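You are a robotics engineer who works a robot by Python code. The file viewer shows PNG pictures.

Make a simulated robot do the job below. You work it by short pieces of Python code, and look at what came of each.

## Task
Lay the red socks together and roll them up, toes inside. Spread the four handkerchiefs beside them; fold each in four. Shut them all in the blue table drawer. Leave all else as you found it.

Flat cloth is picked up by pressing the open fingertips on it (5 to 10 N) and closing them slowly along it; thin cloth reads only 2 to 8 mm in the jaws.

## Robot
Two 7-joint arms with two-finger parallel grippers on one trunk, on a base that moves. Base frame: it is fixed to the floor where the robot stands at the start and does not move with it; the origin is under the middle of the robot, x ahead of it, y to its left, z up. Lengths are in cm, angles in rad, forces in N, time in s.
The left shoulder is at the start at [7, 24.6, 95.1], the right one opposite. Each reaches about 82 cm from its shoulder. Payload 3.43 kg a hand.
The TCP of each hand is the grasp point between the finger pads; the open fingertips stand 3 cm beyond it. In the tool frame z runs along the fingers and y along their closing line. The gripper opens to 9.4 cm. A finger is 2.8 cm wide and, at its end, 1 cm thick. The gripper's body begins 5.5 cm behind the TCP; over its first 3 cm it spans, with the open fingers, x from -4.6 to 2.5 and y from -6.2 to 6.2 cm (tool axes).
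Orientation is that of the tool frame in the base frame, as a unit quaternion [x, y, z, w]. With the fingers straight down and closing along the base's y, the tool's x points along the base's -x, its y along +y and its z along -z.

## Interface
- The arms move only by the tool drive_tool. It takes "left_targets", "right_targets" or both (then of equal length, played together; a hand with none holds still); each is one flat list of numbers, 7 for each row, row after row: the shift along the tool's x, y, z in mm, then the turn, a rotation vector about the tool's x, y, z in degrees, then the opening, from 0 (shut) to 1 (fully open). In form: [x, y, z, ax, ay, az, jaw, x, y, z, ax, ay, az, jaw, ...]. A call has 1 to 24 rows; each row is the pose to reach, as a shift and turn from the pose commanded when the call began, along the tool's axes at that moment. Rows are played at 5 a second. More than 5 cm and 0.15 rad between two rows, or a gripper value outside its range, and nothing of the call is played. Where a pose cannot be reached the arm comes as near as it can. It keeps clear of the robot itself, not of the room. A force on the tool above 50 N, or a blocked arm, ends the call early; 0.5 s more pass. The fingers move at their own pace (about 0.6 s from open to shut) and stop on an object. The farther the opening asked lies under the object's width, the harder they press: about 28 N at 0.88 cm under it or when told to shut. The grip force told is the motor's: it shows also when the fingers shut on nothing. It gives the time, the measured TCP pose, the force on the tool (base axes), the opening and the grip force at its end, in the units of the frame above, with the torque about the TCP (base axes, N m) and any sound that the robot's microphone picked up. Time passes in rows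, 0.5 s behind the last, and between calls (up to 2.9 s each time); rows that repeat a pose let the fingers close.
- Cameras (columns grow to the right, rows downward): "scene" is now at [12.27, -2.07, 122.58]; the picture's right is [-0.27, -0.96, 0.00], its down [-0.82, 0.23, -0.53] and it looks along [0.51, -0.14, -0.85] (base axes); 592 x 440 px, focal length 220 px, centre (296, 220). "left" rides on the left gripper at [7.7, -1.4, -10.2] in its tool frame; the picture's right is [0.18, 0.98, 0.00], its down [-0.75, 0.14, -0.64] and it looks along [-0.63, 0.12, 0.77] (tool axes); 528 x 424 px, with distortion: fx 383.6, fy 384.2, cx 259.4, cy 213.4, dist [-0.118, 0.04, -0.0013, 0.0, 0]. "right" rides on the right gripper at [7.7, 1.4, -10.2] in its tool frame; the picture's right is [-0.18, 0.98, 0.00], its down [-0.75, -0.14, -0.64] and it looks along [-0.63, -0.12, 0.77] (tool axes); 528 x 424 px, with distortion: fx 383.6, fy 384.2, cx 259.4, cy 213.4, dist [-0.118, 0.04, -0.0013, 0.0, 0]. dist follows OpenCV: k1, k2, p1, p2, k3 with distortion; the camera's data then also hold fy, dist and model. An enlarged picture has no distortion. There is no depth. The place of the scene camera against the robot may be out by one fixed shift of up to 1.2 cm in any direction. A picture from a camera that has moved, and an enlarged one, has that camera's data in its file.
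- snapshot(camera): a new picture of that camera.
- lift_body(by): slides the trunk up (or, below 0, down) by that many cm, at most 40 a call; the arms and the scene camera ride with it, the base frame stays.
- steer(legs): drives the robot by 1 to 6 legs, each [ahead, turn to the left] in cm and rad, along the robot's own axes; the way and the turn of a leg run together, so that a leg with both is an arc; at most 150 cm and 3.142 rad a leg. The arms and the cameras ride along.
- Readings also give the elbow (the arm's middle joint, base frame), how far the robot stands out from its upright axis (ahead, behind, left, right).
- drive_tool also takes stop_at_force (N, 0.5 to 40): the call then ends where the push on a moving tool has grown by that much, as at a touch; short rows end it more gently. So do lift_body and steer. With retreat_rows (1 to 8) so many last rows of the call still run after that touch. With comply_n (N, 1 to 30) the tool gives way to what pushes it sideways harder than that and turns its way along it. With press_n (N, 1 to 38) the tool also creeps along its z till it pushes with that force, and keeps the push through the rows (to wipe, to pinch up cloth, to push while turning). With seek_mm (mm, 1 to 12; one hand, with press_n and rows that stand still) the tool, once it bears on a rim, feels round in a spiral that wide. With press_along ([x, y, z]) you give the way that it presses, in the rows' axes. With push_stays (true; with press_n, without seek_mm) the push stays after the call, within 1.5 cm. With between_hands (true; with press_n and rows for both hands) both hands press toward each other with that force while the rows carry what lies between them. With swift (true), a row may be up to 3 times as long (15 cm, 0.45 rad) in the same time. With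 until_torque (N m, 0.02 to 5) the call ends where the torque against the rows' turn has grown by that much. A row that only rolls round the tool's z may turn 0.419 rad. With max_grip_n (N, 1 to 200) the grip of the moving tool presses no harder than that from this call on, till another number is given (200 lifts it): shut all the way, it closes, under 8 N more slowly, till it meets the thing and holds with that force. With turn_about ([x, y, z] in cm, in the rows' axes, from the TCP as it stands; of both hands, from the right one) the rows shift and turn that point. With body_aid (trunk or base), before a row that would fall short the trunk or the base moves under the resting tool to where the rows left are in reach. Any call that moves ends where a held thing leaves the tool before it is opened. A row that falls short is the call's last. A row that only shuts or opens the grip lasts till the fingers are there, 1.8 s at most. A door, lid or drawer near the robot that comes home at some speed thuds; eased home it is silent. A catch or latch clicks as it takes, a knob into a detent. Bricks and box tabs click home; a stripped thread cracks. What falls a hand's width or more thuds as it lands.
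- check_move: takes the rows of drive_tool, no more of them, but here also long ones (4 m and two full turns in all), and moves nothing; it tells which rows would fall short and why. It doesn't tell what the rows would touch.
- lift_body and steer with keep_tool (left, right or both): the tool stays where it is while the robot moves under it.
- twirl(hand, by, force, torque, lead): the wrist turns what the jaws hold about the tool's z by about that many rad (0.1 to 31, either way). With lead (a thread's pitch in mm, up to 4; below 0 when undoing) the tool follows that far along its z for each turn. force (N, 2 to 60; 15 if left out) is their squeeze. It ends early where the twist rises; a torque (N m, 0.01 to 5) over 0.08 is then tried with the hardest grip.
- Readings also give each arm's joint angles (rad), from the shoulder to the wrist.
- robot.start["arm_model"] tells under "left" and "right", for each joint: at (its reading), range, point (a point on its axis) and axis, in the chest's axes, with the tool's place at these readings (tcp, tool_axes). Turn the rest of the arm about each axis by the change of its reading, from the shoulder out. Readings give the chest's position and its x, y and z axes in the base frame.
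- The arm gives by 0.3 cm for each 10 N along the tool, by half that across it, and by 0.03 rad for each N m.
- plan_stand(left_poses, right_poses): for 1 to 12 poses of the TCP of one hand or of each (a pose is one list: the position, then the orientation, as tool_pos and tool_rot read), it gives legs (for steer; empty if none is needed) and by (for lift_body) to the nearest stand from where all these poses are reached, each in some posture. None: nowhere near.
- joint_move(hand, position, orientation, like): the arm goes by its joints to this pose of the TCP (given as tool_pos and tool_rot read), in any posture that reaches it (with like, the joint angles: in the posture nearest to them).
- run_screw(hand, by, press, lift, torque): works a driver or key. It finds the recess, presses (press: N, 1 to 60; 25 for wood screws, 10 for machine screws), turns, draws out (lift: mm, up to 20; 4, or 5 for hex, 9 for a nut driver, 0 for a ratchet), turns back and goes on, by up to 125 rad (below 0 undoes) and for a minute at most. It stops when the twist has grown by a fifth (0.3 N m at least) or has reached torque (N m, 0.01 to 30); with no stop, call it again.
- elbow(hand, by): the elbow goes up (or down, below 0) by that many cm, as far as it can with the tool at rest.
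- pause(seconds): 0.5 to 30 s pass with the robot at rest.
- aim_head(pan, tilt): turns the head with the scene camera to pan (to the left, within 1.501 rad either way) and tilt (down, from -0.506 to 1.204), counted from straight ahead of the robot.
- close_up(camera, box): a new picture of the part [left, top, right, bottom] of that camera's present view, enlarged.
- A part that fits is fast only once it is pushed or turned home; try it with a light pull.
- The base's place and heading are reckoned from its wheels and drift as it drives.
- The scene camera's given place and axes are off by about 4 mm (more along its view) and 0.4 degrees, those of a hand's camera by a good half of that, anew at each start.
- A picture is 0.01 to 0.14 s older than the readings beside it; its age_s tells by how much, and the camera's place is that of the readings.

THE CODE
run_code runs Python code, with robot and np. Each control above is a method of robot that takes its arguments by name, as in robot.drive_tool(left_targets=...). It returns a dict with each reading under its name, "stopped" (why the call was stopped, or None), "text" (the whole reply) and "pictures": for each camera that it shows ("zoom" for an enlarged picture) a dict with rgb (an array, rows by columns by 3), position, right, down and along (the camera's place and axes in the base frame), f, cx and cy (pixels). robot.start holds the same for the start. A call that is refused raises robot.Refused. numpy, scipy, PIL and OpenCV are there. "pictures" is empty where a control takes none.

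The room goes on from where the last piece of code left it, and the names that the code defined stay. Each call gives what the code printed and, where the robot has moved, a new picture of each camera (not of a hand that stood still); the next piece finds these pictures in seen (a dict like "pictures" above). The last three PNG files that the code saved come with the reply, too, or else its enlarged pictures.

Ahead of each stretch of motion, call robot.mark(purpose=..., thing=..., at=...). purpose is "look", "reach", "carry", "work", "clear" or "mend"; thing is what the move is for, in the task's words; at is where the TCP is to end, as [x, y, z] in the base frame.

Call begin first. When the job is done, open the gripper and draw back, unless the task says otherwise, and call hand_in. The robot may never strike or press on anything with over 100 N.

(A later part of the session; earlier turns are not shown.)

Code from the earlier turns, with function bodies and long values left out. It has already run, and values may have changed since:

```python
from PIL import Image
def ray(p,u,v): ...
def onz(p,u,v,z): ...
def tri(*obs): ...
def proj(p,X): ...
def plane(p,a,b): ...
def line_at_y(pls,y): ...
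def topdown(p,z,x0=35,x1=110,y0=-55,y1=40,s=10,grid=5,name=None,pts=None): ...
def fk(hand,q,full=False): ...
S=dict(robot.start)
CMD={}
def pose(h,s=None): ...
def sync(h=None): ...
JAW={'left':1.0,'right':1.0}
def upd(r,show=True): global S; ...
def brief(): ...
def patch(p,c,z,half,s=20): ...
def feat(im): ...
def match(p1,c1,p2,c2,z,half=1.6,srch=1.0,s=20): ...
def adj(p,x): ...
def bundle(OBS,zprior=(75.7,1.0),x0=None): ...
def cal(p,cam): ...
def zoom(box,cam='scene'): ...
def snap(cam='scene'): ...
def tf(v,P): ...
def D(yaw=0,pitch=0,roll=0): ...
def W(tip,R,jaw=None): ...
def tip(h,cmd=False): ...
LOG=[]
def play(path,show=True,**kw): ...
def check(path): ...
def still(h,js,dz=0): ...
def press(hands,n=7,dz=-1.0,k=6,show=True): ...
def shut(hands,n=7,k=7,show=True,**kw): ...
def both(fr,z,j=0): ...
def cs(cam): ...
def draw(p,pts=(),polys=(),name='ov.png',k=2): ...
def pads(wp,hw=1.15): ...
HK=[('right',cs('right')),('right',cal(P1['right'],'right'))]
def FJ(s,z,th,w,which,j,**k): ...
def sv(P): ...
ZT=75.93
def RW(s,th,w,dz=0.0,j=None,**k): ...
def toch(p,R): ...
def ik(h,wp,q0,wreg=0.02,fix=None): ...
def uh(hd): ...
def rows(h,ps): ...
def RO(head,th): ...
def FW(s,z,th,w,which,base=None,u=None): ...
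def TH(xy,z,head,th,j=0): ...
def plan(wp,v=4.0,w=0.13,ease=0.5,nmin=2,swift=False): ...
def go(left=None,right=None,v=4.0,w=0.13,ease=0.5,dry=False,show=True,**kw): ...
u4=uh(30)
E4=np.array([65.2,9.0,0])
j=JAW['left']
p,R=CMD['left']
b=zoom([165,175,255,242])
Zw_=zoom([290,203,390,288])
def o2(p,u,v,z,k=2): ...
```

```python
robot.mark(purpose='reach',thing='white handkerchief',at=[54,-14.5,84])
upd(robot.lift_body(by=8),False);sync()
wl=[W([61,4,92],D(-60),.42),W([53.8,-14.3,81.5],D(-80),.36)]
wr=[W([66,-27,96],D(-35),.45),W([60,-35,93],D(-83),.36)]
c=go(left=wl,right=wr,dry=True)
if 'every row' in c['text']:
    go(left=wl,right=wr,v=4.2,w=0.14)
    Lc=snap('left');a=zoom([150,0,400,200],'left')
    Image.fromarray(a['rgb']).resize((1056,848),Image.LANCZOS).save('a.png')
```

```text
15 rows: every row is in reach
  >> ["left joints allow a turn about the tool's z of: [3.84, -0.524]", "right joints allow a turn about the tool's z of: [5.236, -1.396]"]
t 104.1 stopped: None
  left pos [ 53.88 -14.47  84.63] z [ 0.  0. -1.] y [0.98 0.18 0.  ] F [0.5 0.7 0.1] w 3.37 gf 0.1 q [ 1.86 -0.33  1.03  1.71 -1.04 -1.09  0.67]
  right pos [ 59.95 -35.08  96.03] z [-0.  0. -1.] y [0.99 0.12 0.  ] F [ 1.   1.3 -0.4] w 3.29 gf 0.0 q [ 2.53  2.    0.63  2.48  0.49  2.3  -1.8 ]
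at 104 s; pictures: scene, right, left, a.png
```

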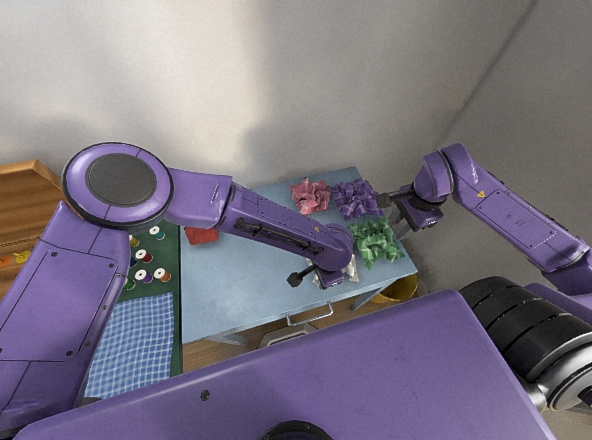

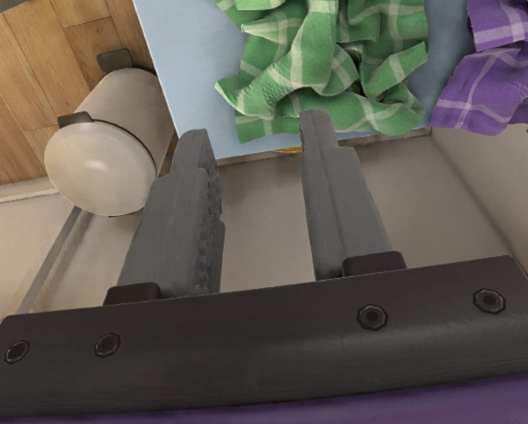

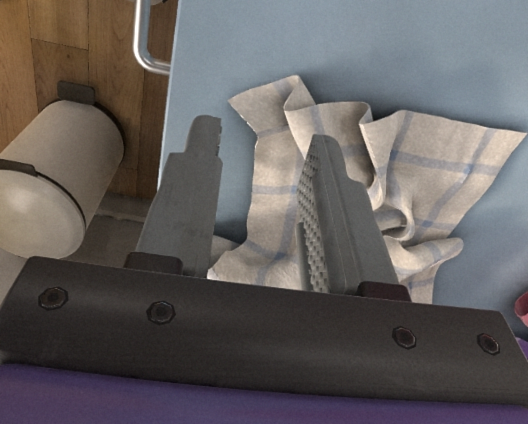

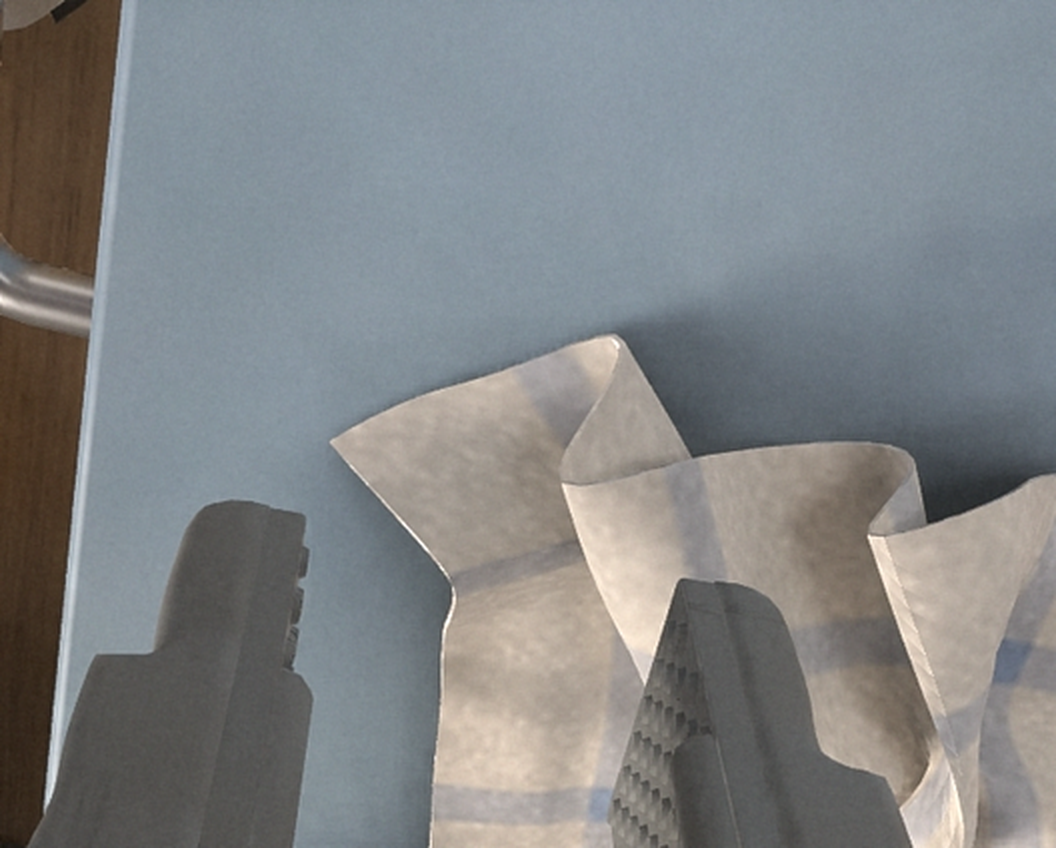

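```python
def k2(p,u,v,k=2): return (p,(u+0.5)/k-0.5,(v+0.5)/k-0.5)
for n,q1,q2 in [('tip',(331,441),(445,810)),('C2a',(453,590),(449,722)),('C2b',(615,336),(328,720)),('pleat',(563,483),(378,708)),('pleat2',(872,535),(325,573))]:
    print(n,tri(k2(a,*q1),k2(Zw_,*q2)))
print('C1',tri((Lc,527.5,131),k2(Zw_,170,297)),'x11',tri((Lc,470,169),k2(Zw_,283,332)))
print(S['right_elbow'],S['left_elbow'])
HK.append(('green',snap('right')))
```

```text
tip (array([ 52.38, -15.33,  75.88]), [0.11, 0.11])
C2a (array([ 54.05, -15.52,  78.3 ]), [0.17, 0.17])
C2b (array([ 55.08, -12.67,  76.46]), [0.08, 0.08])
pleat (array([ 54.69, -13.76,  78.43]), [0.18, 0.18])
pleat2 (array([ 58.32, -13.08,  78.63]), [0.03, 0.03])
C1 (array([ 68.27, -10.64,  76.57]), [0.01, 0.01]) x11 (array([ 66.2 , -13.62,  77.31]), [0.01, 0.01])
[33.9, -54.8, 107.3] [56.3, 12.7, 123.2]
at 104 s; pictures: none, as the robot has not moved
```

```python
def pinch(spec,n=6,k=4,show=True,z=None,grip=15,hold=4):
    "spec: hand -> (xy,R,w,drift xy). The hands stand just above; press, then close."
    path={}
    for h,(xy,R,w,dr) in spec.items():
        z0=(ZT+0.25) if z is None else z;dr=np.array(dr,float);xy=np.array(xy[:2],float)
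        ps=[W([*xy,z0-0.01*i],R,w/9.4) for i in range(hold)]
        for i in range(1,k+1):
            wi=w+(0.9-w)*i/k;ps.append(W([*(xy+dr*(w-wi)/w),z0-0.04-0.012*i],R,wi/9.4 if i<k else 0.0))
        ps+=[W([*(xy+dr),z0-0.05-0.012*(k+i)],R,0.0) for i in (1,2)]
        path[h]=ps
    return play(path,show,press_n=n,max_grip_n=grip)
Rl=D(-85);c=[53.1,-15.7]
robot.mark(purpose='reach',thing='white handkerchief, near left corner',at=[*c,79])
go(left=[W([*c,79.3],Rl,.3),W([*c,76.5],Rl,.3)],v=[1.6,1.4],show=False)
pinch({'left':(c,Rl,2.8,(0,0))})
print(tip('left'))
a=zoom([150,0,400,200],'left')
```

```text
>> ["left joints allow a turn about the tool's z of: [3.665, -1.396]"]
  >> ["left joints allow a turn about the tool's z of: [3.665, -2.269]"]
t 108.5 stopped: None
  left pos [ 53.22 -15.87  79.07] z [ 0.  0. -1.] y [1.   0.09 0.  ] F [1.6 0.7 5.8] w 0.0 gf 18.2 q [ 1.55 -0.33  1.04  1.58 -1.26 -1.23  0.66]
  right pos [ 59.93 -35.04  96.06] z [-0.  0. -1.] y [0.99 0.12 0.  ] F [ 0.6  0.6 -0.9] w 3.29 gf 0.1 q [ 2.52  1.99  0.65  2.48  0.51  2.3  -1.79]
[ 53.23 -15.87  76.07]
at 109 s; pictures: scene, left, 142_zoom.png
```

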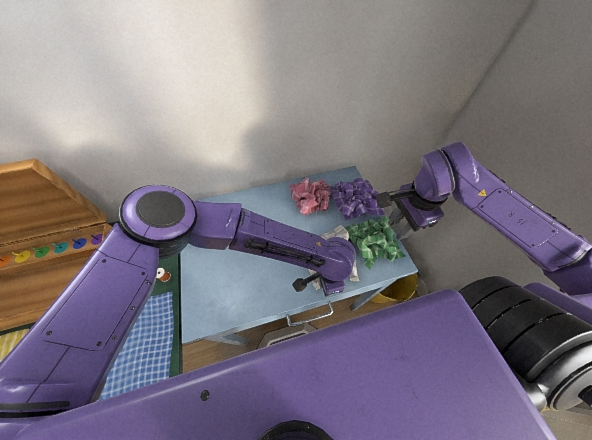

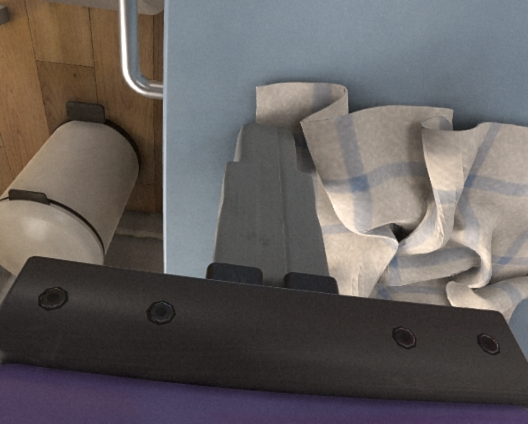

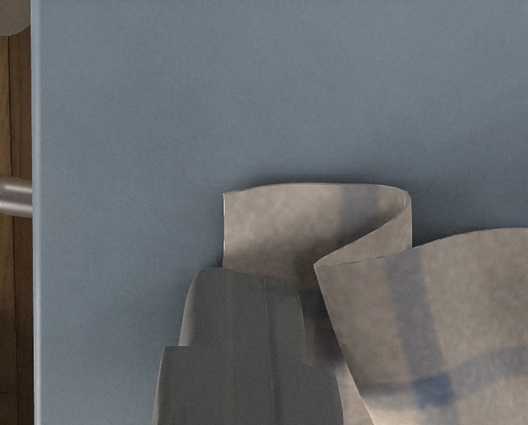

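```python
Lc=snap('left')
for n,q,zz in [('corner',(224,193),76.05),('near edge',(222,266),76.05),('left edge fold',(408,193),76.5),('pleat tip',(315,265),78.3),('table edge',(36,200),75.93),('table edge2',(38,400),75.93)]: print(n,onz(a,*q,zz))
topdown(Lc,76.05,x0=46,x1=64,y0=-22,y1=-6,s=50,grid=1,name='topL.png');
```

```text
corner [ 52.39 -13.42  76.05]
near edge [ 52.72 -14.76  76.05]
left edge fold [ 55.31 -12.41  76.5 ]
pleat tip [ 53.8  -13.27  78.3 ]
table edge [ 49.24 -14.49  75.93]
table edge2 [ 49.79 -18.86  75.93]
at 109 s; pictures: topL.png
```

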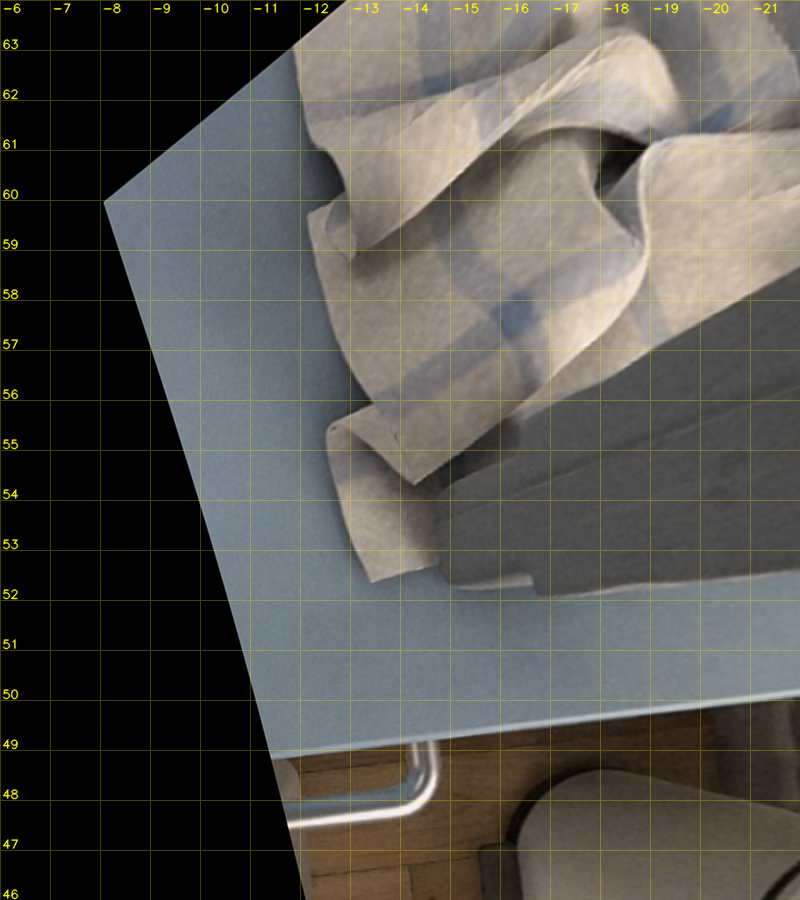

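```python
robot.mark(purpose='mend',thing='white handkerchief, near left corner',at=[52,-9,82])
go(left=[W([51.7,-9.6,75.95],Rl,0)],v=1.5,show=False)
go(left=[W([51.8,-9.4,78.5],D(-75),.1),W([51.8,-8.8,80.3],D(10),.28)],v=[1.5,2],w=0.14)
Lc=snap('left');a=zoom([150,0,400,200],'left')
topdown(Lc,76.05,x0=46,x1=64,y0=-18,y1=-2,s=50,grid=1,name='topL.png');Image.fromarray(a['rgb']).resize((1056,848),Image.LANCZOS).save('a.png')
```

```text
>> ["left joints allow a turn about the tool's z of: [3.665, -2.269]"]
  >> ["left joints allow a turn about the tool's z of: [5.411, -0.698]"]
t 113.5 stopped: None
  left pos [51.74 -8.76 83.01] z [ 0. -0. -1.] y [-0.18  0.98 -0.  ] F [ 0.5  0.1 -0.2] w 2.7 gf 0.1 q [ 1.82 -0.17  0.99  1.93 -1.25 -1.06  2.37]
  right pos [ 59.95 -35.06  96.05] z [-0.  0. -1.] y [0.99 0.12 0.  ] F [ 0.9  1.3 -0.3] w 3.29 gf 0.1 q [ 2.52  1.99  0.64  2.48  0.5   2.3  -1.79]
at 114 s; pictures: scene, left, topL.png, a.png
```

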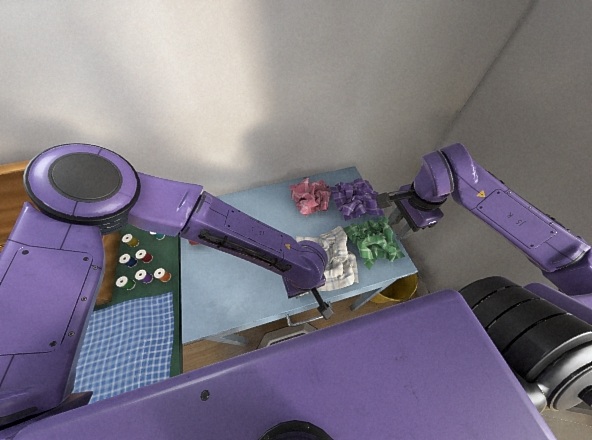

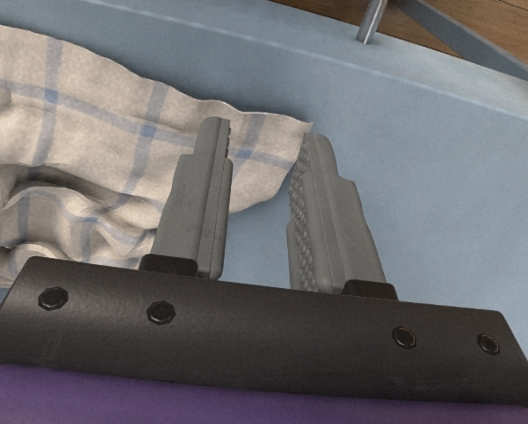

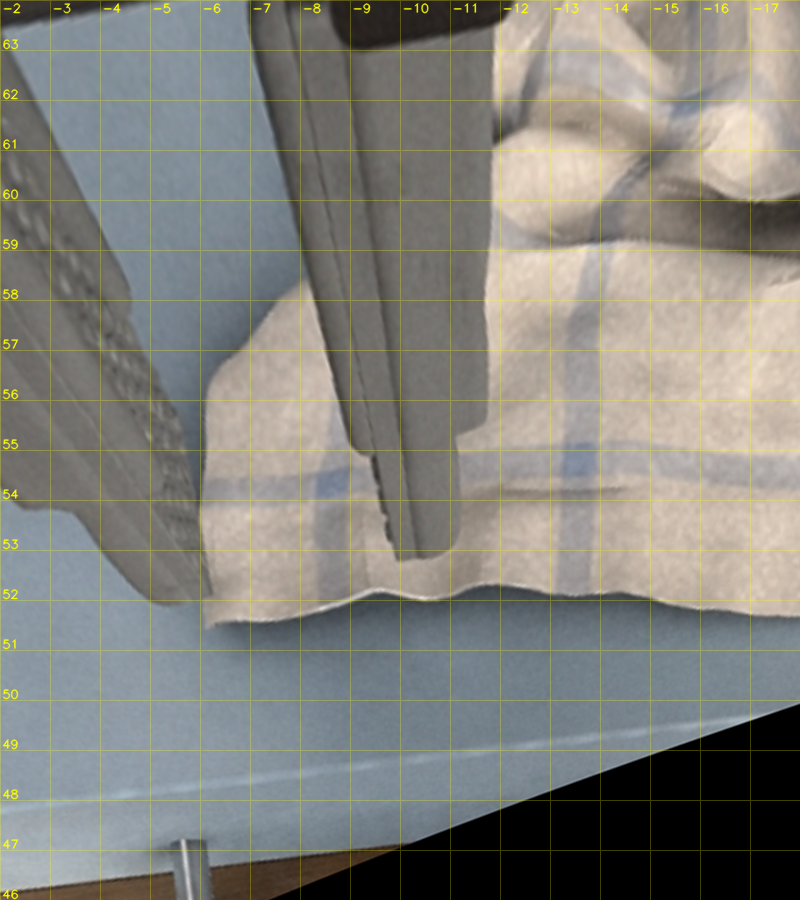

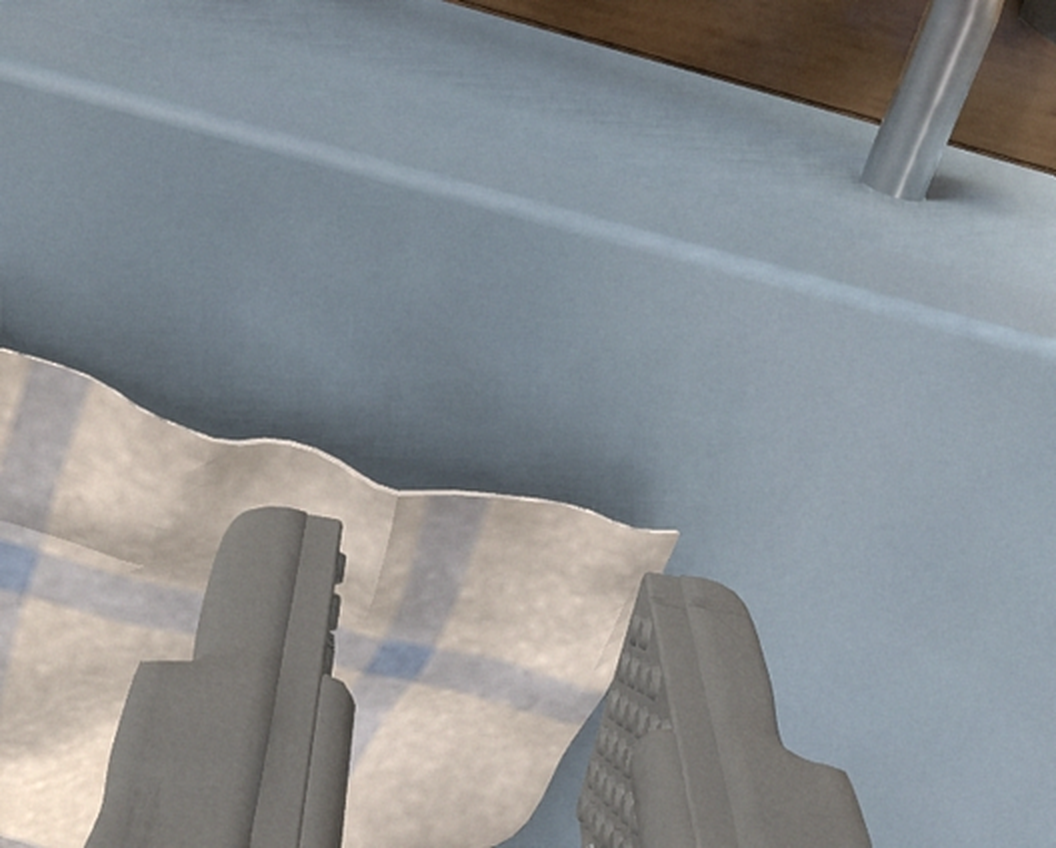

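```python
Rl=D(7);c=[52.5,-8.4]
robot.mark(purpose='reach',thing='white handkerchief, near left corner',at=[*c,79])
go(left=[W([*c,77.8],Rl,.28),W([*c,76.5],Rl,.28)],v=[1.6,1.2],show=False)
pinch({'left':(c,Rl,2.6,(0,0))})
a=zoom([150,0,400,200],'left')
if S['left_grip_width']>0.04:
    robot.mark(purpose='work',thing='white handkerchief',at=[54,-1,82])
    go(left=[W([52.6,-8.0,77.5],Rl,0),W([53.5,-2.5,79.5],Rl,0)],v=[1,2])
    b=zoom([260,205,380,294]);Image.fromarray(a['rgb']).save('a.png');Image.fromarray(b['rgb']).resize((1184,880),Image.LANCZOS).save('b.png')
```

```text
>> ["left joints allow a turn about the tool's z of: [5.236, -0.698]"]
  >> ["left joints allow a turn about the tool's z of: [5.236, -0.698]"]
t 118.0 stopped: None
  left pos [52.44 -8.39 79.07] z [-0.   -0.01 -1.  ] y [-0.12  0.99 -0.01] F [ 0.6 -0.2  6.4] w 0.18 gf 14.1 q [ 1.73 -0.19  0.92  1.86 -1.34 -1.01  2.29]
  right pos [ 59.92 -35.07  96.06] z [-0.  0. -1.] y [0.99 0.12 0.  ] F [ 0.3  1.1 -0.4] w 3.29 gf 0.1 q [ 2.52  1.99  0.64  2.48  0.5   2.3  -1.79]
  >> ["left joints allow a turn about the tool's z of: [5.236, -0.873]"]
t 119.7 stopped: None
  left pos [53.51 -2.51 82.32] z [-0.  0. -1.] y [-0.13  0.99  0.  ] F [0.  0.1 0.2] w 0.18 gf 14.2 q [ 1.84  0.    0.9   2.05 -1.34 -1.01  2.25]
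  right pos [ 59.95 -35.07  96.04] z [-0.  0. -1.] y [0.99 0.12 0.  ] F [ 0.2  1.5 -1. ] w 3.29 gf 0.1 q [ 2.52  1.99  0.64  2.48  0.5   2.29 -1.79]
at 120 s; pictures: scene, left, a.png, b.png
```

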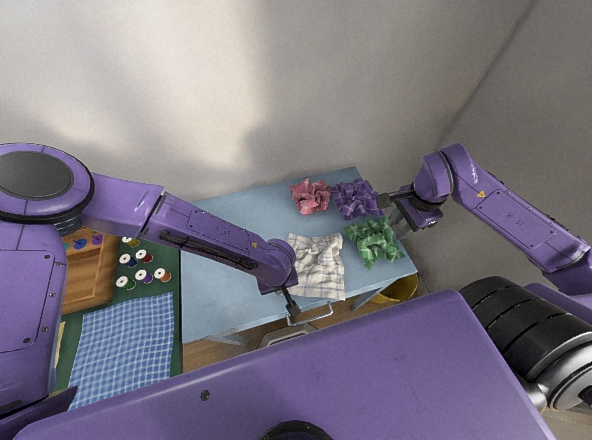

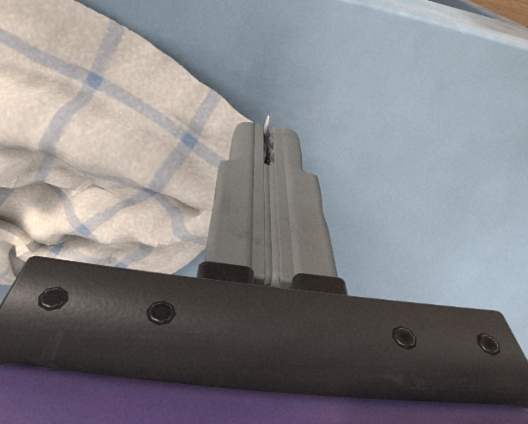

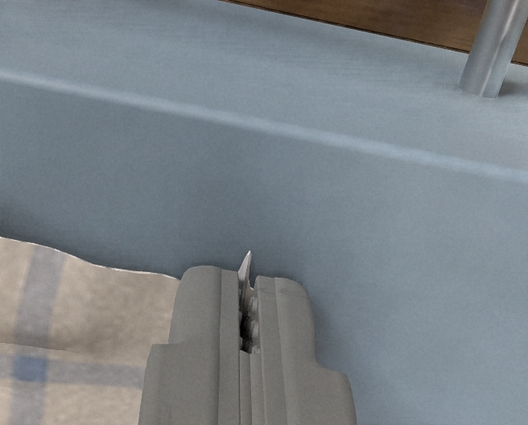

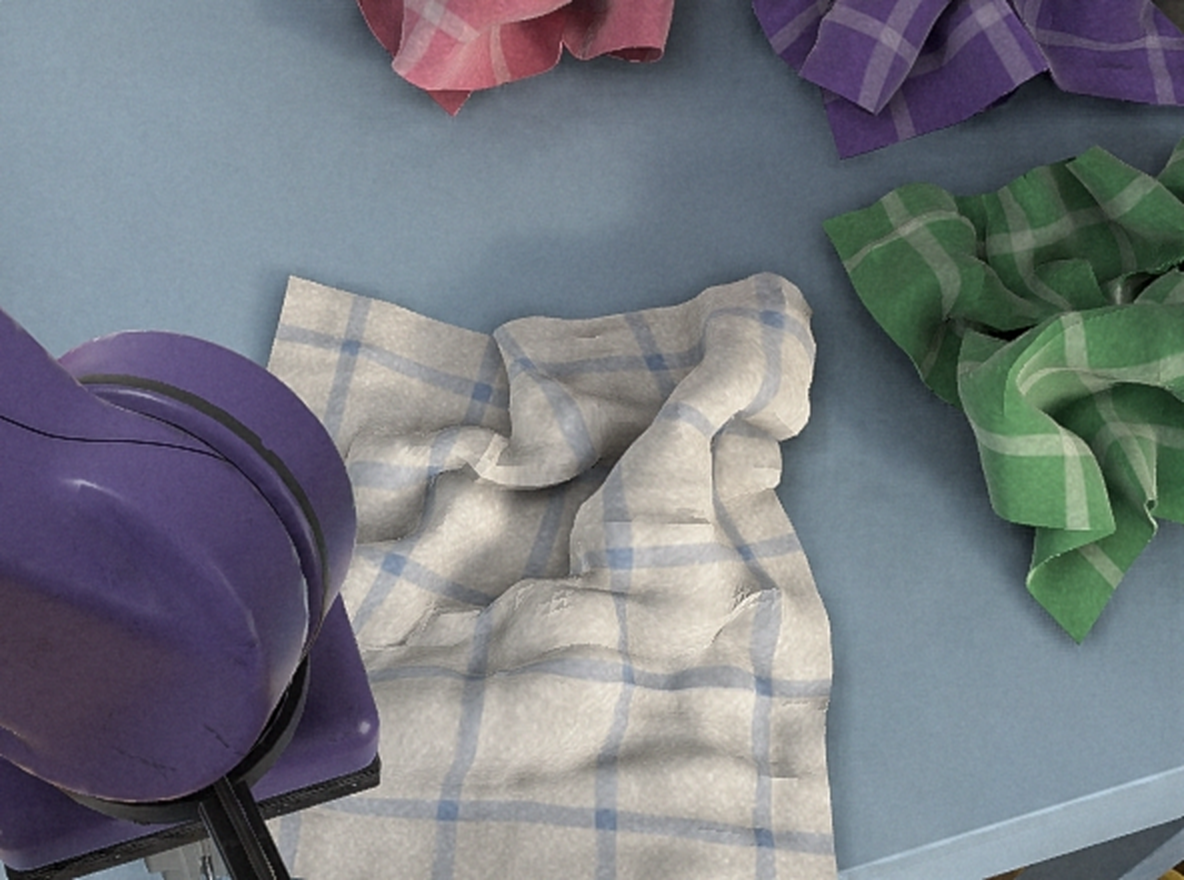

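```python
b=zoom([270,222,380,312])
topdown(b,76.1,x0=44,x1=76,y0=-34,y1=0,s=28,grid=2,name='top.png');
```

```text
at 120 s; pictures: top.png
```

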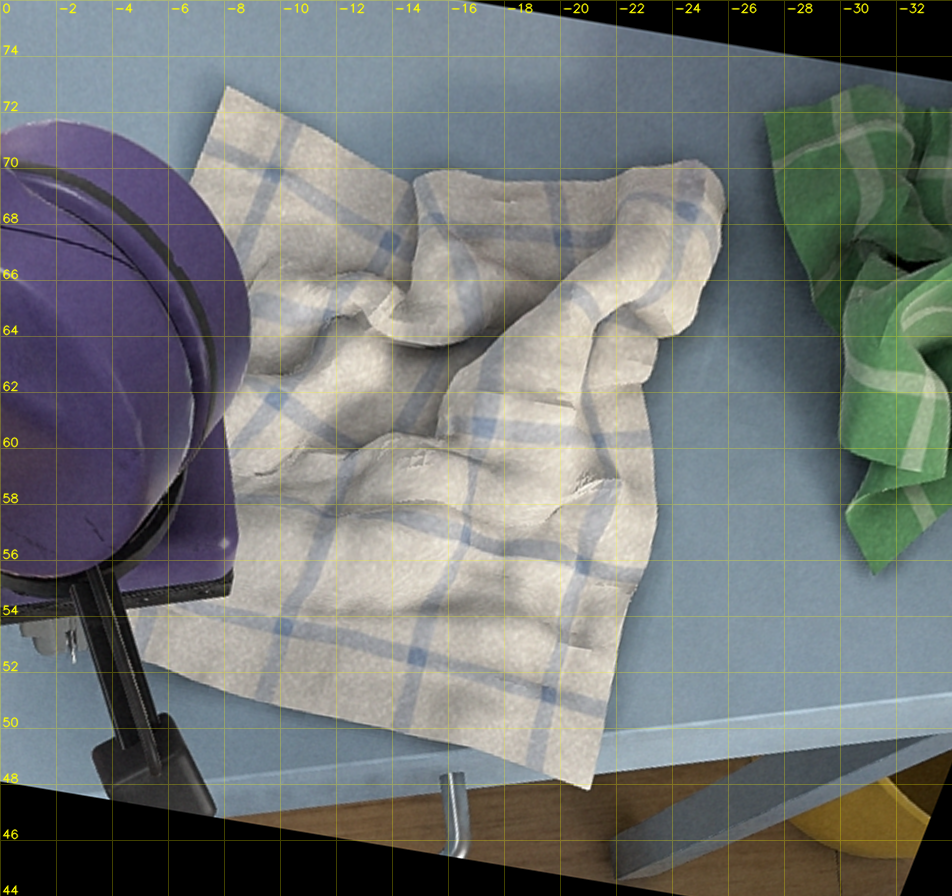

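```python
TA=6.8;tu=uh(TA);tv=uh(TA+90);O=np.array([54.0,-2.0,0])
def T(u,v,z): return O+tu*u+tv*v+np.array([0,0,z])
Rr_=D(-14);cr=[51.2,-19.55]
app=[W([55,-26,87],D(-45),.3),W([*cr,80],Rr_,.28)]
RT=D(TA)
hang=(W(T(24,8.4,101),RT,0),W(T(24.5,-8.4,101),RT,0))
pl=CMD['left']
go(right=app+[W([*cr,76],Rr_),W([56,-16,86],D(-5)),hang[1],W(T(2.5,-8.4,76.3),RT)],left=[(*pl,0)]*3+[W([56.5,1,86],RT),hang[0],W(T(1.2,8.4,76.3),RT)],dry=True)
robot.mark(purpose='reach',thing='white handkerchief, near right corner',at=[*cr,79])
go(right=app,v=[4,2.5],w=0.14)
Rc=snap('right');draw(Rc,polys=pads(W([*cr,76.1],Rr_,.28)))
```

```text
33 rows: right hand would fall short: row 2, 3, 4, 5, 6, 7, 8, 9, 10, 11 (row 2: joint 4 at its end (1 is at the shoulder); short by 1.1 cm and 0.052 rad; another posture of the arm reaches the last pose; with body_aid the robot looks for a place from which the rows are in reach)
!! off right [  8.02 -13.91  12.01] 1.091077366221508
  >> ['right hand out of reach, approached as far as the arm can: row 2 (row 2: joint 4 at its end (1 is at the shoulder); short by 1.8 cm and 0.087 rad)', "right joints allow a turn about the tool's z of: [5.411, -1.396]"]
t 120.6 stopped: None
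  left pos [53.48 -2.5  82.32] z [-0.    0.01 -1.  ] y [-0.13  0.99  0.01] F [-0.1  0.1 -0.1] w 0.18 gf 14.2 q [ 1.84  0.    0.9   2.05 -1.34 -1.01  2.25]
  right pos [ 59.22 -33.46  95.01] z [-0.  0. -1.] y [ 0.97  0.23 -0.  ] F [ 0.8  0.6 -0.1] w 3.29 gf 0.0 q [ 2.52  1.98  0.57  2.51  0.51  2.24 -1.81]
at 121 s; pictures: scene, right, ov.png
```

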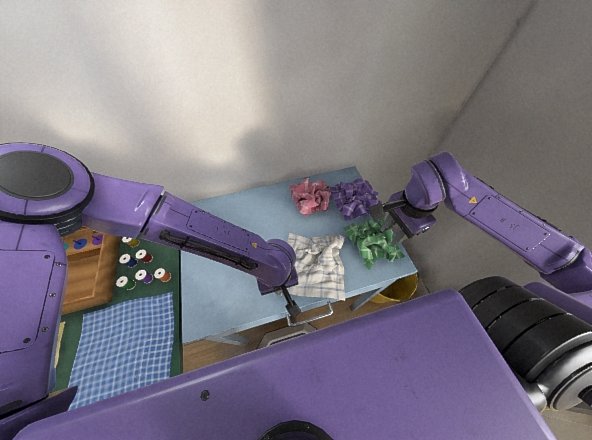

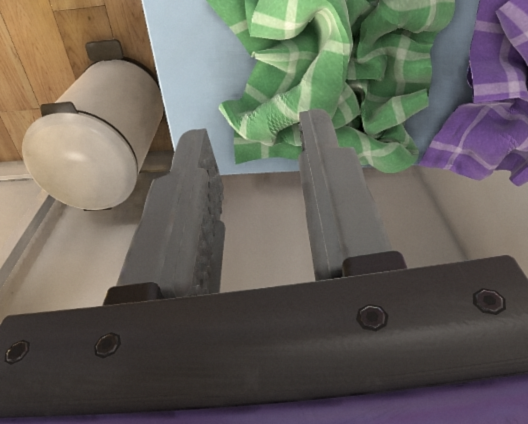

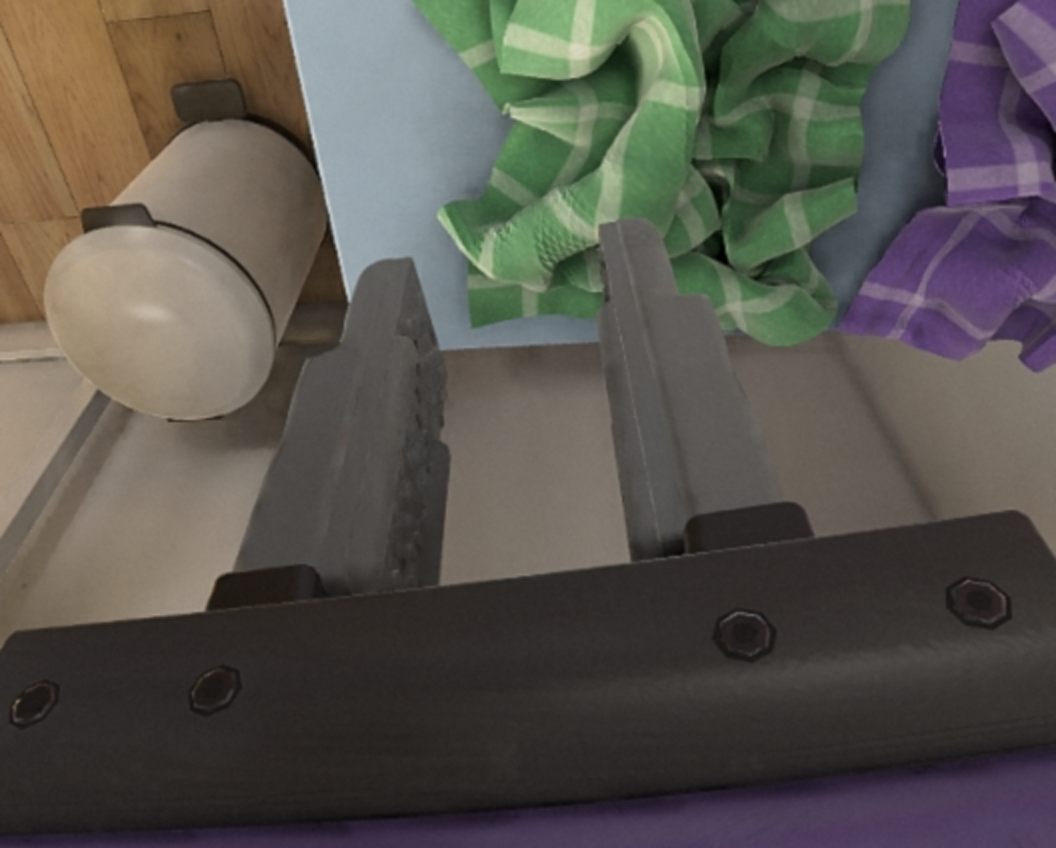

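```python
class Short(Exception): pass
def check(path,quiet=False):
    N=len(next(iter(path.values())));ix=np.unique(np.linspace(0,N-1,min(N,24)).round().astype(int))
    r=robot.check_move(**{h+'_targets':rows(h,[ps[i] for i in ix]) for h,ps in path.items()})
    r['ok']='every row is in reach' in r['text']
    if not(quiet and r['ok']): print(N,'rows:',r['text'])
    return r
def go(left=None,right=None,v=4.0,w=0.13,ease=0.5,dry=False,show=True,**kw):
    wp={h:x for h,x in (('left',left),('right',right)) if x}
    path=plan(wp,v,w,ease,swift=kw.get('swift',False))
    if dry: return check(path)
    if not check(path,True)['ok']: raise Short('path not in reach')
    return play(path,show,**kw)
def play(path,show=True,**kw):
    N=len(next(iter(path.values())));nc=-(-N//24);per=-(-N//nc)
    for i in range(0,N,per):
        r=robot.drive_tool(**{h+'_targets':rows(h,ps[i:i+per]) for h,ps in path.items()},**kw);upd(r,False);LOG.append(r['text'])
        for h,ps in path.items():
            p,R,j=ps[i:i+per][-1];pm,Rm=pose(h)
            if r['stopped'] or 'press_n' in kw or 'comply_n' in kw or np.linalg.norm(pm-p)>0.6 or (Rm.inv()*R).magnitude()>0.04:
                if not r['stopped'] and 'press_n' not in kw: print('!! off',h,pm-p,(Rm.inv()*R).magnitude())
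                sync(h)
            else: CMD[h]=(p,R)
            JAW[h]=j
        extra=[l for l in r['text'].split('\n') if not l.startswith(('left_','right_','clock','trunk travel','robot x','stands out','chest ','head pan')) and 'joints allow a turn' not in l]
        if extra: print('  >>',extra)
        if r['stopped']: break
    if show: brief()
    return r
def shoulder(h):
    return np.array(S['chest position'])+np.array(S['chest axes']).T@np.array([6.99,24.63 if h=='left' else -24.63,0])
def wd(h,wps): return np.array([np.linalg.norm(p-19*R.apply([0,0,1])-shoulder(h)) for p,R,j in wps])
Rr_=D(-14,-6)
app=[W([60,-24,86],D(-45,-3),.3),W([*cr,79.5],Rr_,.28)]
rest=[W([*cr,76],Rr_),W([61,-15,85],D(-5,-4)),hang[1],W(T(2.5,-8.4,76.3),RT)]
print(wd('right',app+rest))
c=go(right=app+rest,left=[(*pl,0)]*3+[W([61.5,2,85],RT),hang[0],W(T(1.2,8.4,76.3),RT)],dry=True)
if c['ok']:
    go(right=app,v=[4,2.5],w=0.14)
    Rc=snap('right');draw(Rc,polys=pads(W([*cr,76.1],Rr_,.28)))
```

```text
[27.72 25.51 27.82 32.02 49.16 34.26]
32 rows: right hand would fall short: row 7 (row 7: joint 4 at its end (1 is at the shoulder); short by 2.0 cm and 0.07 rad; another posture of the arm reaches the last pose; with body_aid the robot looks for a place from which the rows are in reach)
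at 121 s; pictures: scene
```

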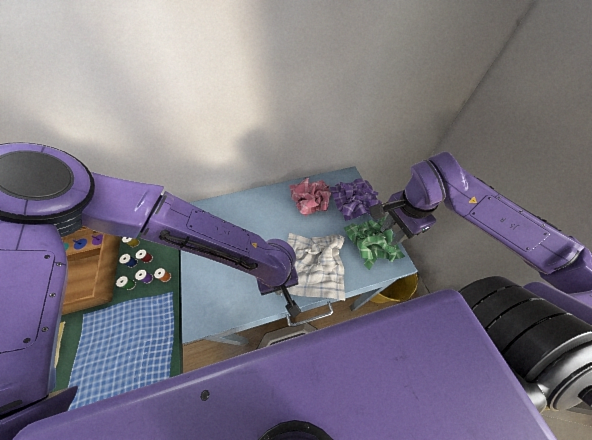

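```python
Rr_=D(-14,-9);cr=[51.0,-19.5]
app=[W([60,-23.5,85.5],D(-45,-5),.3),W([51.3,-19.3,78.8],D(-14,-13),.28)]
rest=[W([*cr,76],Rr_),W([61,-15,85],D(-5,-4)),hang[1],W(T(2.5,-8.4,76.3),RT)]
print(wd('right',app+rest))
c=go(right=app+rest,left=[(*pl,0)]*3+[W([61.5,2,85],RT),hang[0],W(T(1.2,8.4,76.3),RT)],dry=True)
if c['ok']:
    go(right=app,v=[4,2.5],w=0.14)
    Rc=snap('right');draw(Rc,polys=pads(W([*cr,76.1],Rr_,.28)))
```

```text
[28.41 28.1  28.48 32.02 49.16 34.26]
32 rows: every row is in reach
t 123.5 stopped: None
  left pos [53.46 -2.5  82.32] z [-0.    0.01 -1.  ] y [-0.13  0.99  0.01] F [ 0.2 -0.1 -0.1] w 0.18 gf 14.7 q [ 1.85  0.01  0.91  2.05 -1.34 -1.01  2.25]
  right pos [ 51.8  -19.49  81.71] z [-0.22  0.05 -0.97] y [0.24 0.97 0.  ] F [0.6 1.1 0.4] w 2.66 gf 0.1 q [ 1.94  0.87  0.53  2.42  1.14  0.99 -1.66]
at 124 s; pictures: scene, right, ov.png
```

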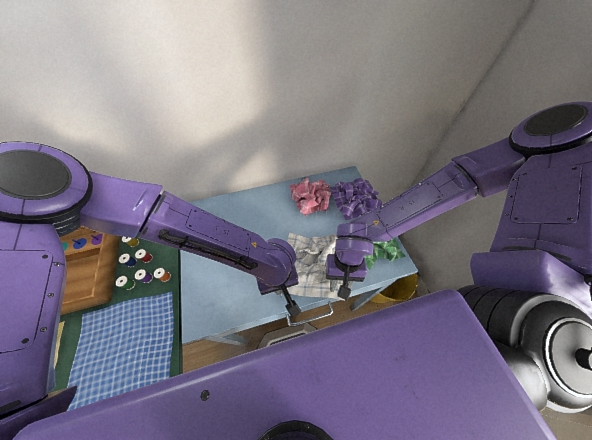

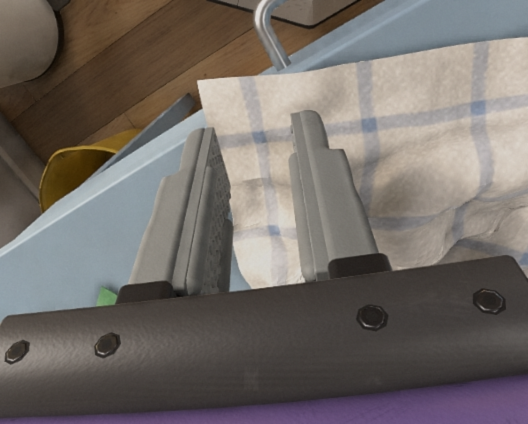

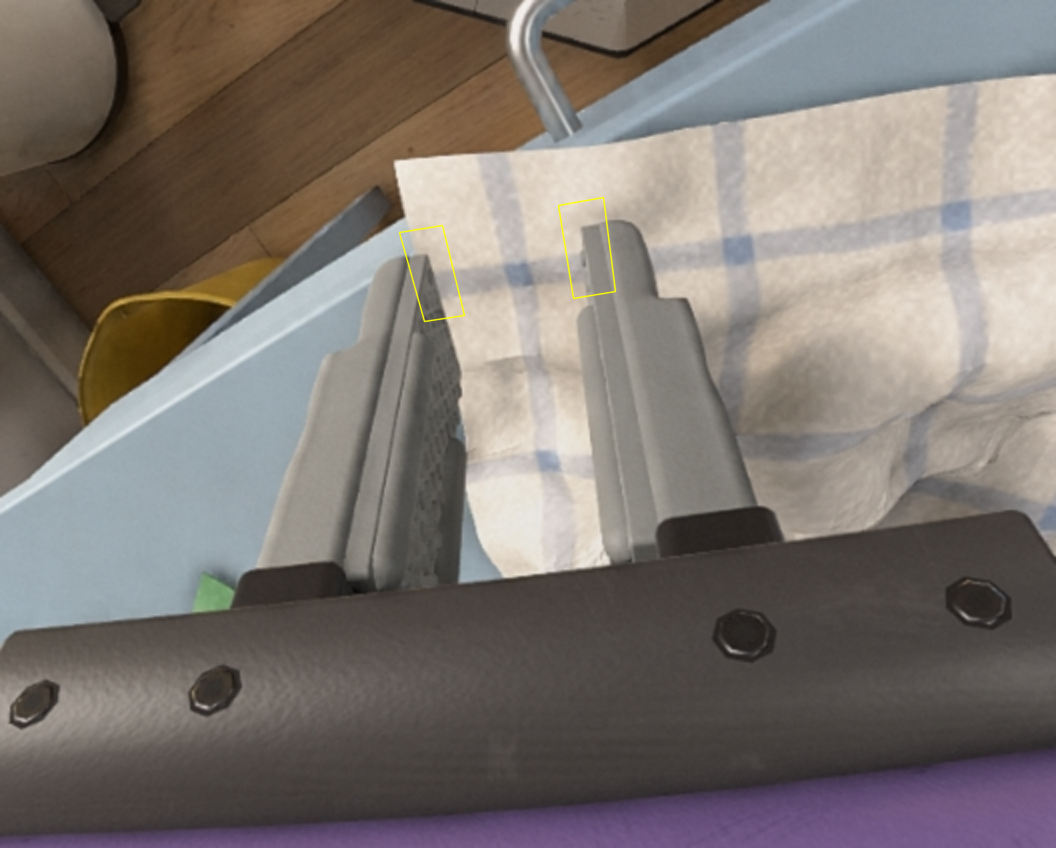

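```python
Rr_=D(-14,-6);cr=[50.95,-19.45]
go(right=[W([*cr,76.7],Rr_,.28)],v=1.0,show=False)
pinch({'right':(cr,Rr_,2.6,(0,0))},z=ZT+0.35)
if S['right_grip_width']>0.04:
    robot.mark(purpose='work',thing='white handkerchief',at=[78,0,104])
    go(left=[W([54.5,-2.0,80],RT,0),W([62,2,88],RT,0),hang[0]],right=[W([52.6,-18.6,78.5],D(-10,-8),0),W([62,-14.7,88],D(0,-4),0),hang[1]],v=[1.5,3,3],ease=1)
    b=zoom([190,110,350,260])
```

```text
t 128.2 stopped: None
  left pos [53.44 -2.49 82.33] z [-0.  0. -1.] y [-0.13  0.99  0.  ] F [ 0.1 -0.4 -0.2] w 0.18 gf 14.1 q [ 1.85  0.01  0.91  2.05 -1.34 -1.01  2.25]
  right pos [ 51.14 -19.46  79.16] z [-0.1   0.02 -0.99] y [ 0.24  0.97 -0.  ] F [0.1 0.8 7.1] w 0.18 gf 15.2 q [ 1.85  0.79  0.51  2.44  0.82  0.99 -1.37]
t 132.1 stopped: None
  left pos [ 76.84   9.27 103.91] z [-0.  0. -1.] y [-0.13  0.99  0.  ] F [ 0.3 -0.3 -0.5] w 0.18 gf 14.3 q [ 2.07  0.37  1.09  1.51 -0.6  -1.6   1.46]
  right pos [ 79.48  -7.62 103.71] z [-0.01  0.   -1.  ] y [-0.11  0.99  0.  ] F [-0.3  0.9 -0.3] w 0.18 gf 14.8 q [ 2.16  0.39  0.95  1.53  1.71  1.52 -2.71]
at 133 s; pictures: scene, right, left, 173_zoom.png
```

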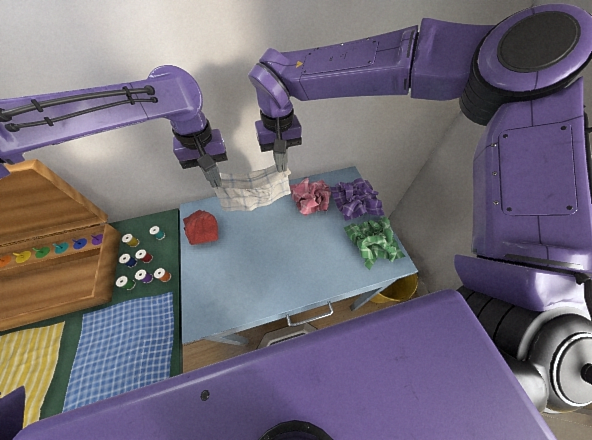

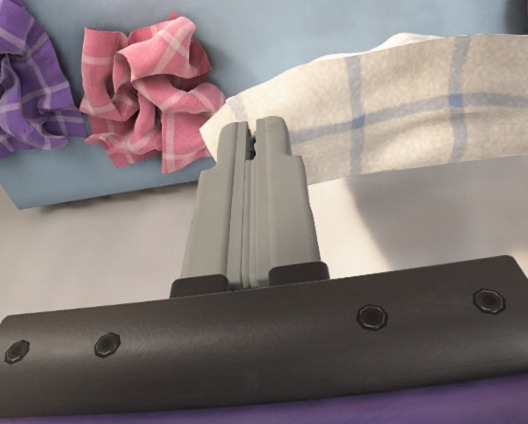

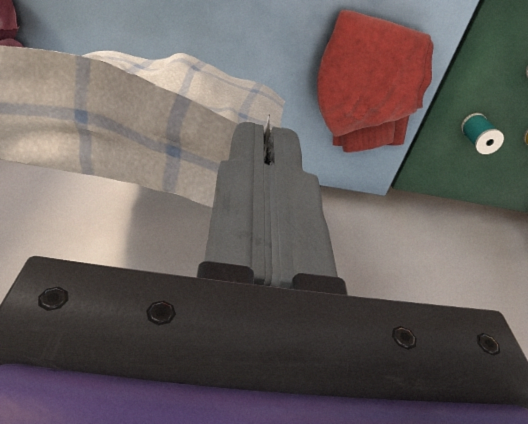

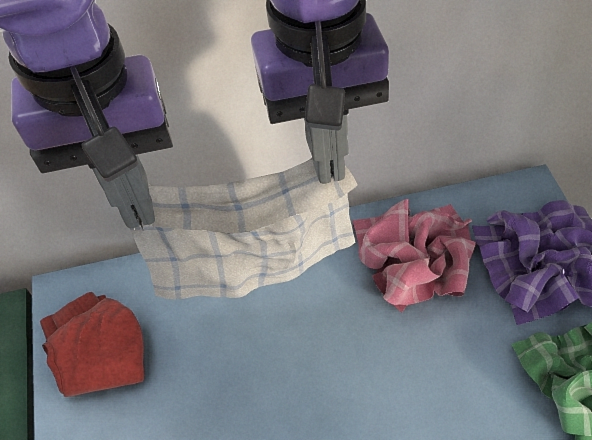

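```python
b2=zoom([208,150,306,223]);Image.fromarray(b2['rgb']).resize((1184,880),Image.LANCZOS).save('b.png')
Lc=snap('left');a=zoom([150,20,330,165],'left');Image.fromarray(a['rgb']).save('a.png')
print(tri((Lc,283,92),(b,157,298)))
```

```text
(array([80.68, 12.86, 83.15]), [0.11, 0.11])
at 134 s; pictures: b.png, a.png
```

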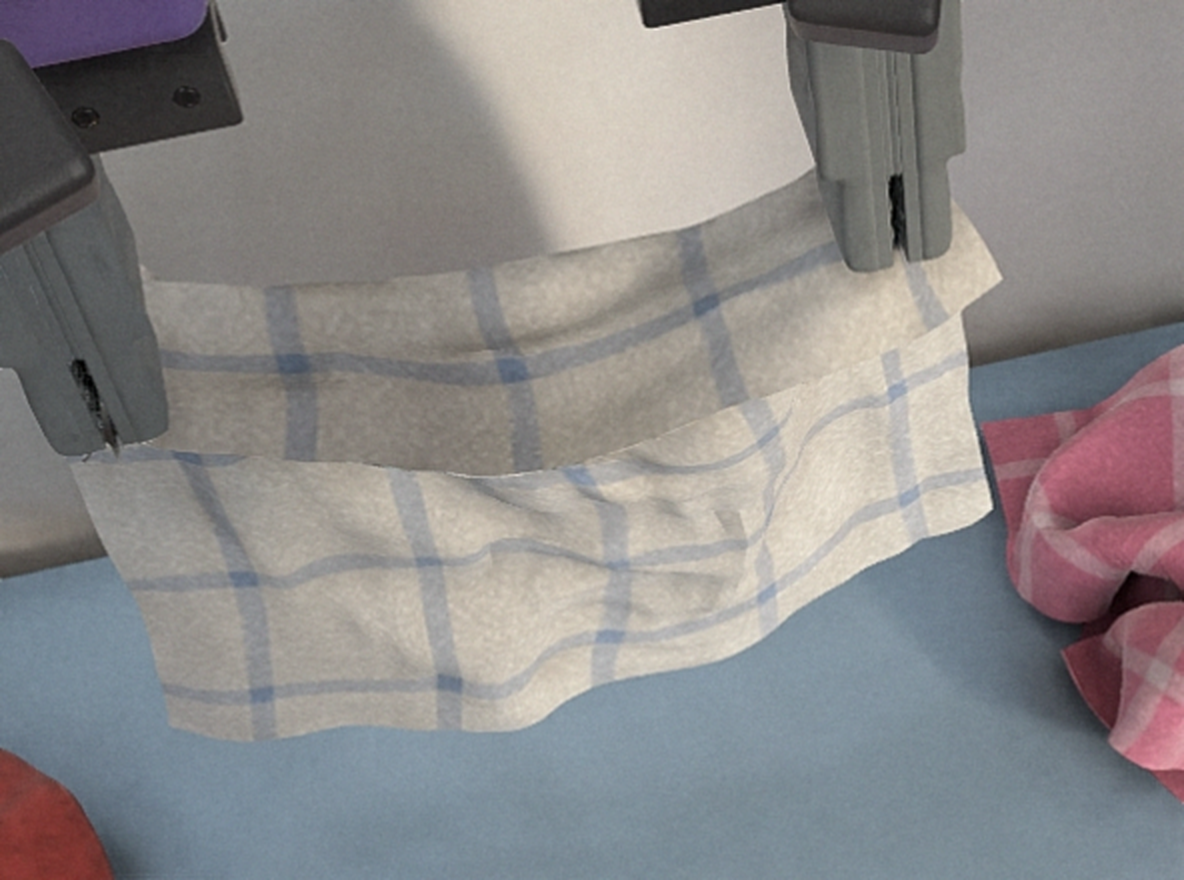

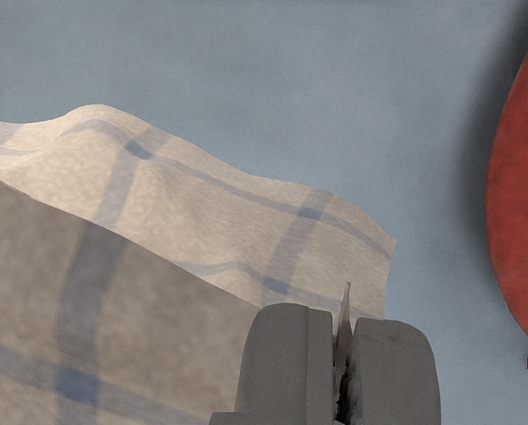

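```python
def lay(dul,dur,half,prof,half2=None,yl=TA,yr=TA):
    half2=half2 or half;n=len(prof)
    hs=np.linspace(half,half2,n)
    return ([W(T(u+dul,h,z),D(yl),0) for (u,z),h in zip(prof,hs)],[W(T(u+dur,-h,z),D(yr),0) for (u,z),h in zip(prof,hs)])
prof=[(22,96),(16.8,91.6),(8,84),(2,78.3),(0,76.2)]
wl,wr=lay(1.2,2.6,8.5,prof,8.6)
robot.mark(purpose='work',thing='white handkerchief',at=[55,-2,79.2])
go(left=wl,right=wr,v=[2,2,2,1.8,1],ease=1)
def letgo(h,out,w=3.4,up=4.0):
    "open with the inner finger still; out = way in which the outer finger moves"
    p,R=CMD[h];out=np.array(out,float);t=tip(h,True)
    return [W(t+out*w*.25,R,w*.5/9.4),W(t+out*w*.5+[0,0,0.05],R,w/9.4),W(t+out*w*.55+[0,0,up],R,w/9.4)]
RF=D(TA-90)
robot.mark(purpose='clear',thing='white handkerchief',at=[56,-2,83])
go(left=letgo('left',tv),right=letgo('right',-tv),v=[0.45,0.45,2],show=False)
robot.mark(purpose='reach',thing='white handkerchief, far corners',at=[76,0,84])
go(left=[W(T(10,11,84),D(TA-40),.3),W(T(21.6,10.5,81.5),RF,.28)],right=[W(T(11,-11,84),D(TA-40),.3),W(T(21.6,-10.5,81.5),RF,.28)],v=3,w=0.14)
b=zoom([190,185,350,304]);Image.fromarray(b['rgb']).resize((1184,880),Image.LANCZOS).save('b.png')
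topdown(b,76.1,x0=48,x1=84,y0=-20,y1=18,s=24,grid=2,name='top.png');
```

```text
t 139.0 stopped: None
  left pos [54.04  6.73 79.13] z [-0.  0. -1.] y [-0.13  0.99  0.  ] F [0.3 0.3 0.9] w 0.18 gf 14.5 q [ 1.78  0.3   0.76  2.17 -1.59 -1.    2.17]
  right pos [ 57.69 -10.26  79.11] z [-0. -0. -1.] y [-0.11  0.99  0.  ] F [1.9 0.3 4.6] w 0.18 gf 14.6 q [ 1.82  0.39  0.7   2.18  1.04  0.94 -1.6 ]
t 144.0 stopped: None
  left pos [74.08 11.11 84.39] z [-0.  0. -1.] y [0.99 0.13 0.  ] F [-0.1  0.1  0. ] w 2.77 gf 0.1 q [ 1.68  0.44  1.05  1.59 -1.11 -1.29 -0.09]
  right pos [76.77 -9.95 84.21] z [-0.  0. -1.] y [ 0.99  0.11 -0.  ] F [-0.2  1.4  0.3] w 2.55 gf 0.0 q [ 1.79  0.44  0.89  1.61  1.46  1.16 -0.85]
at 144 s; pictures: scene, right, left, b.png, top.png
```

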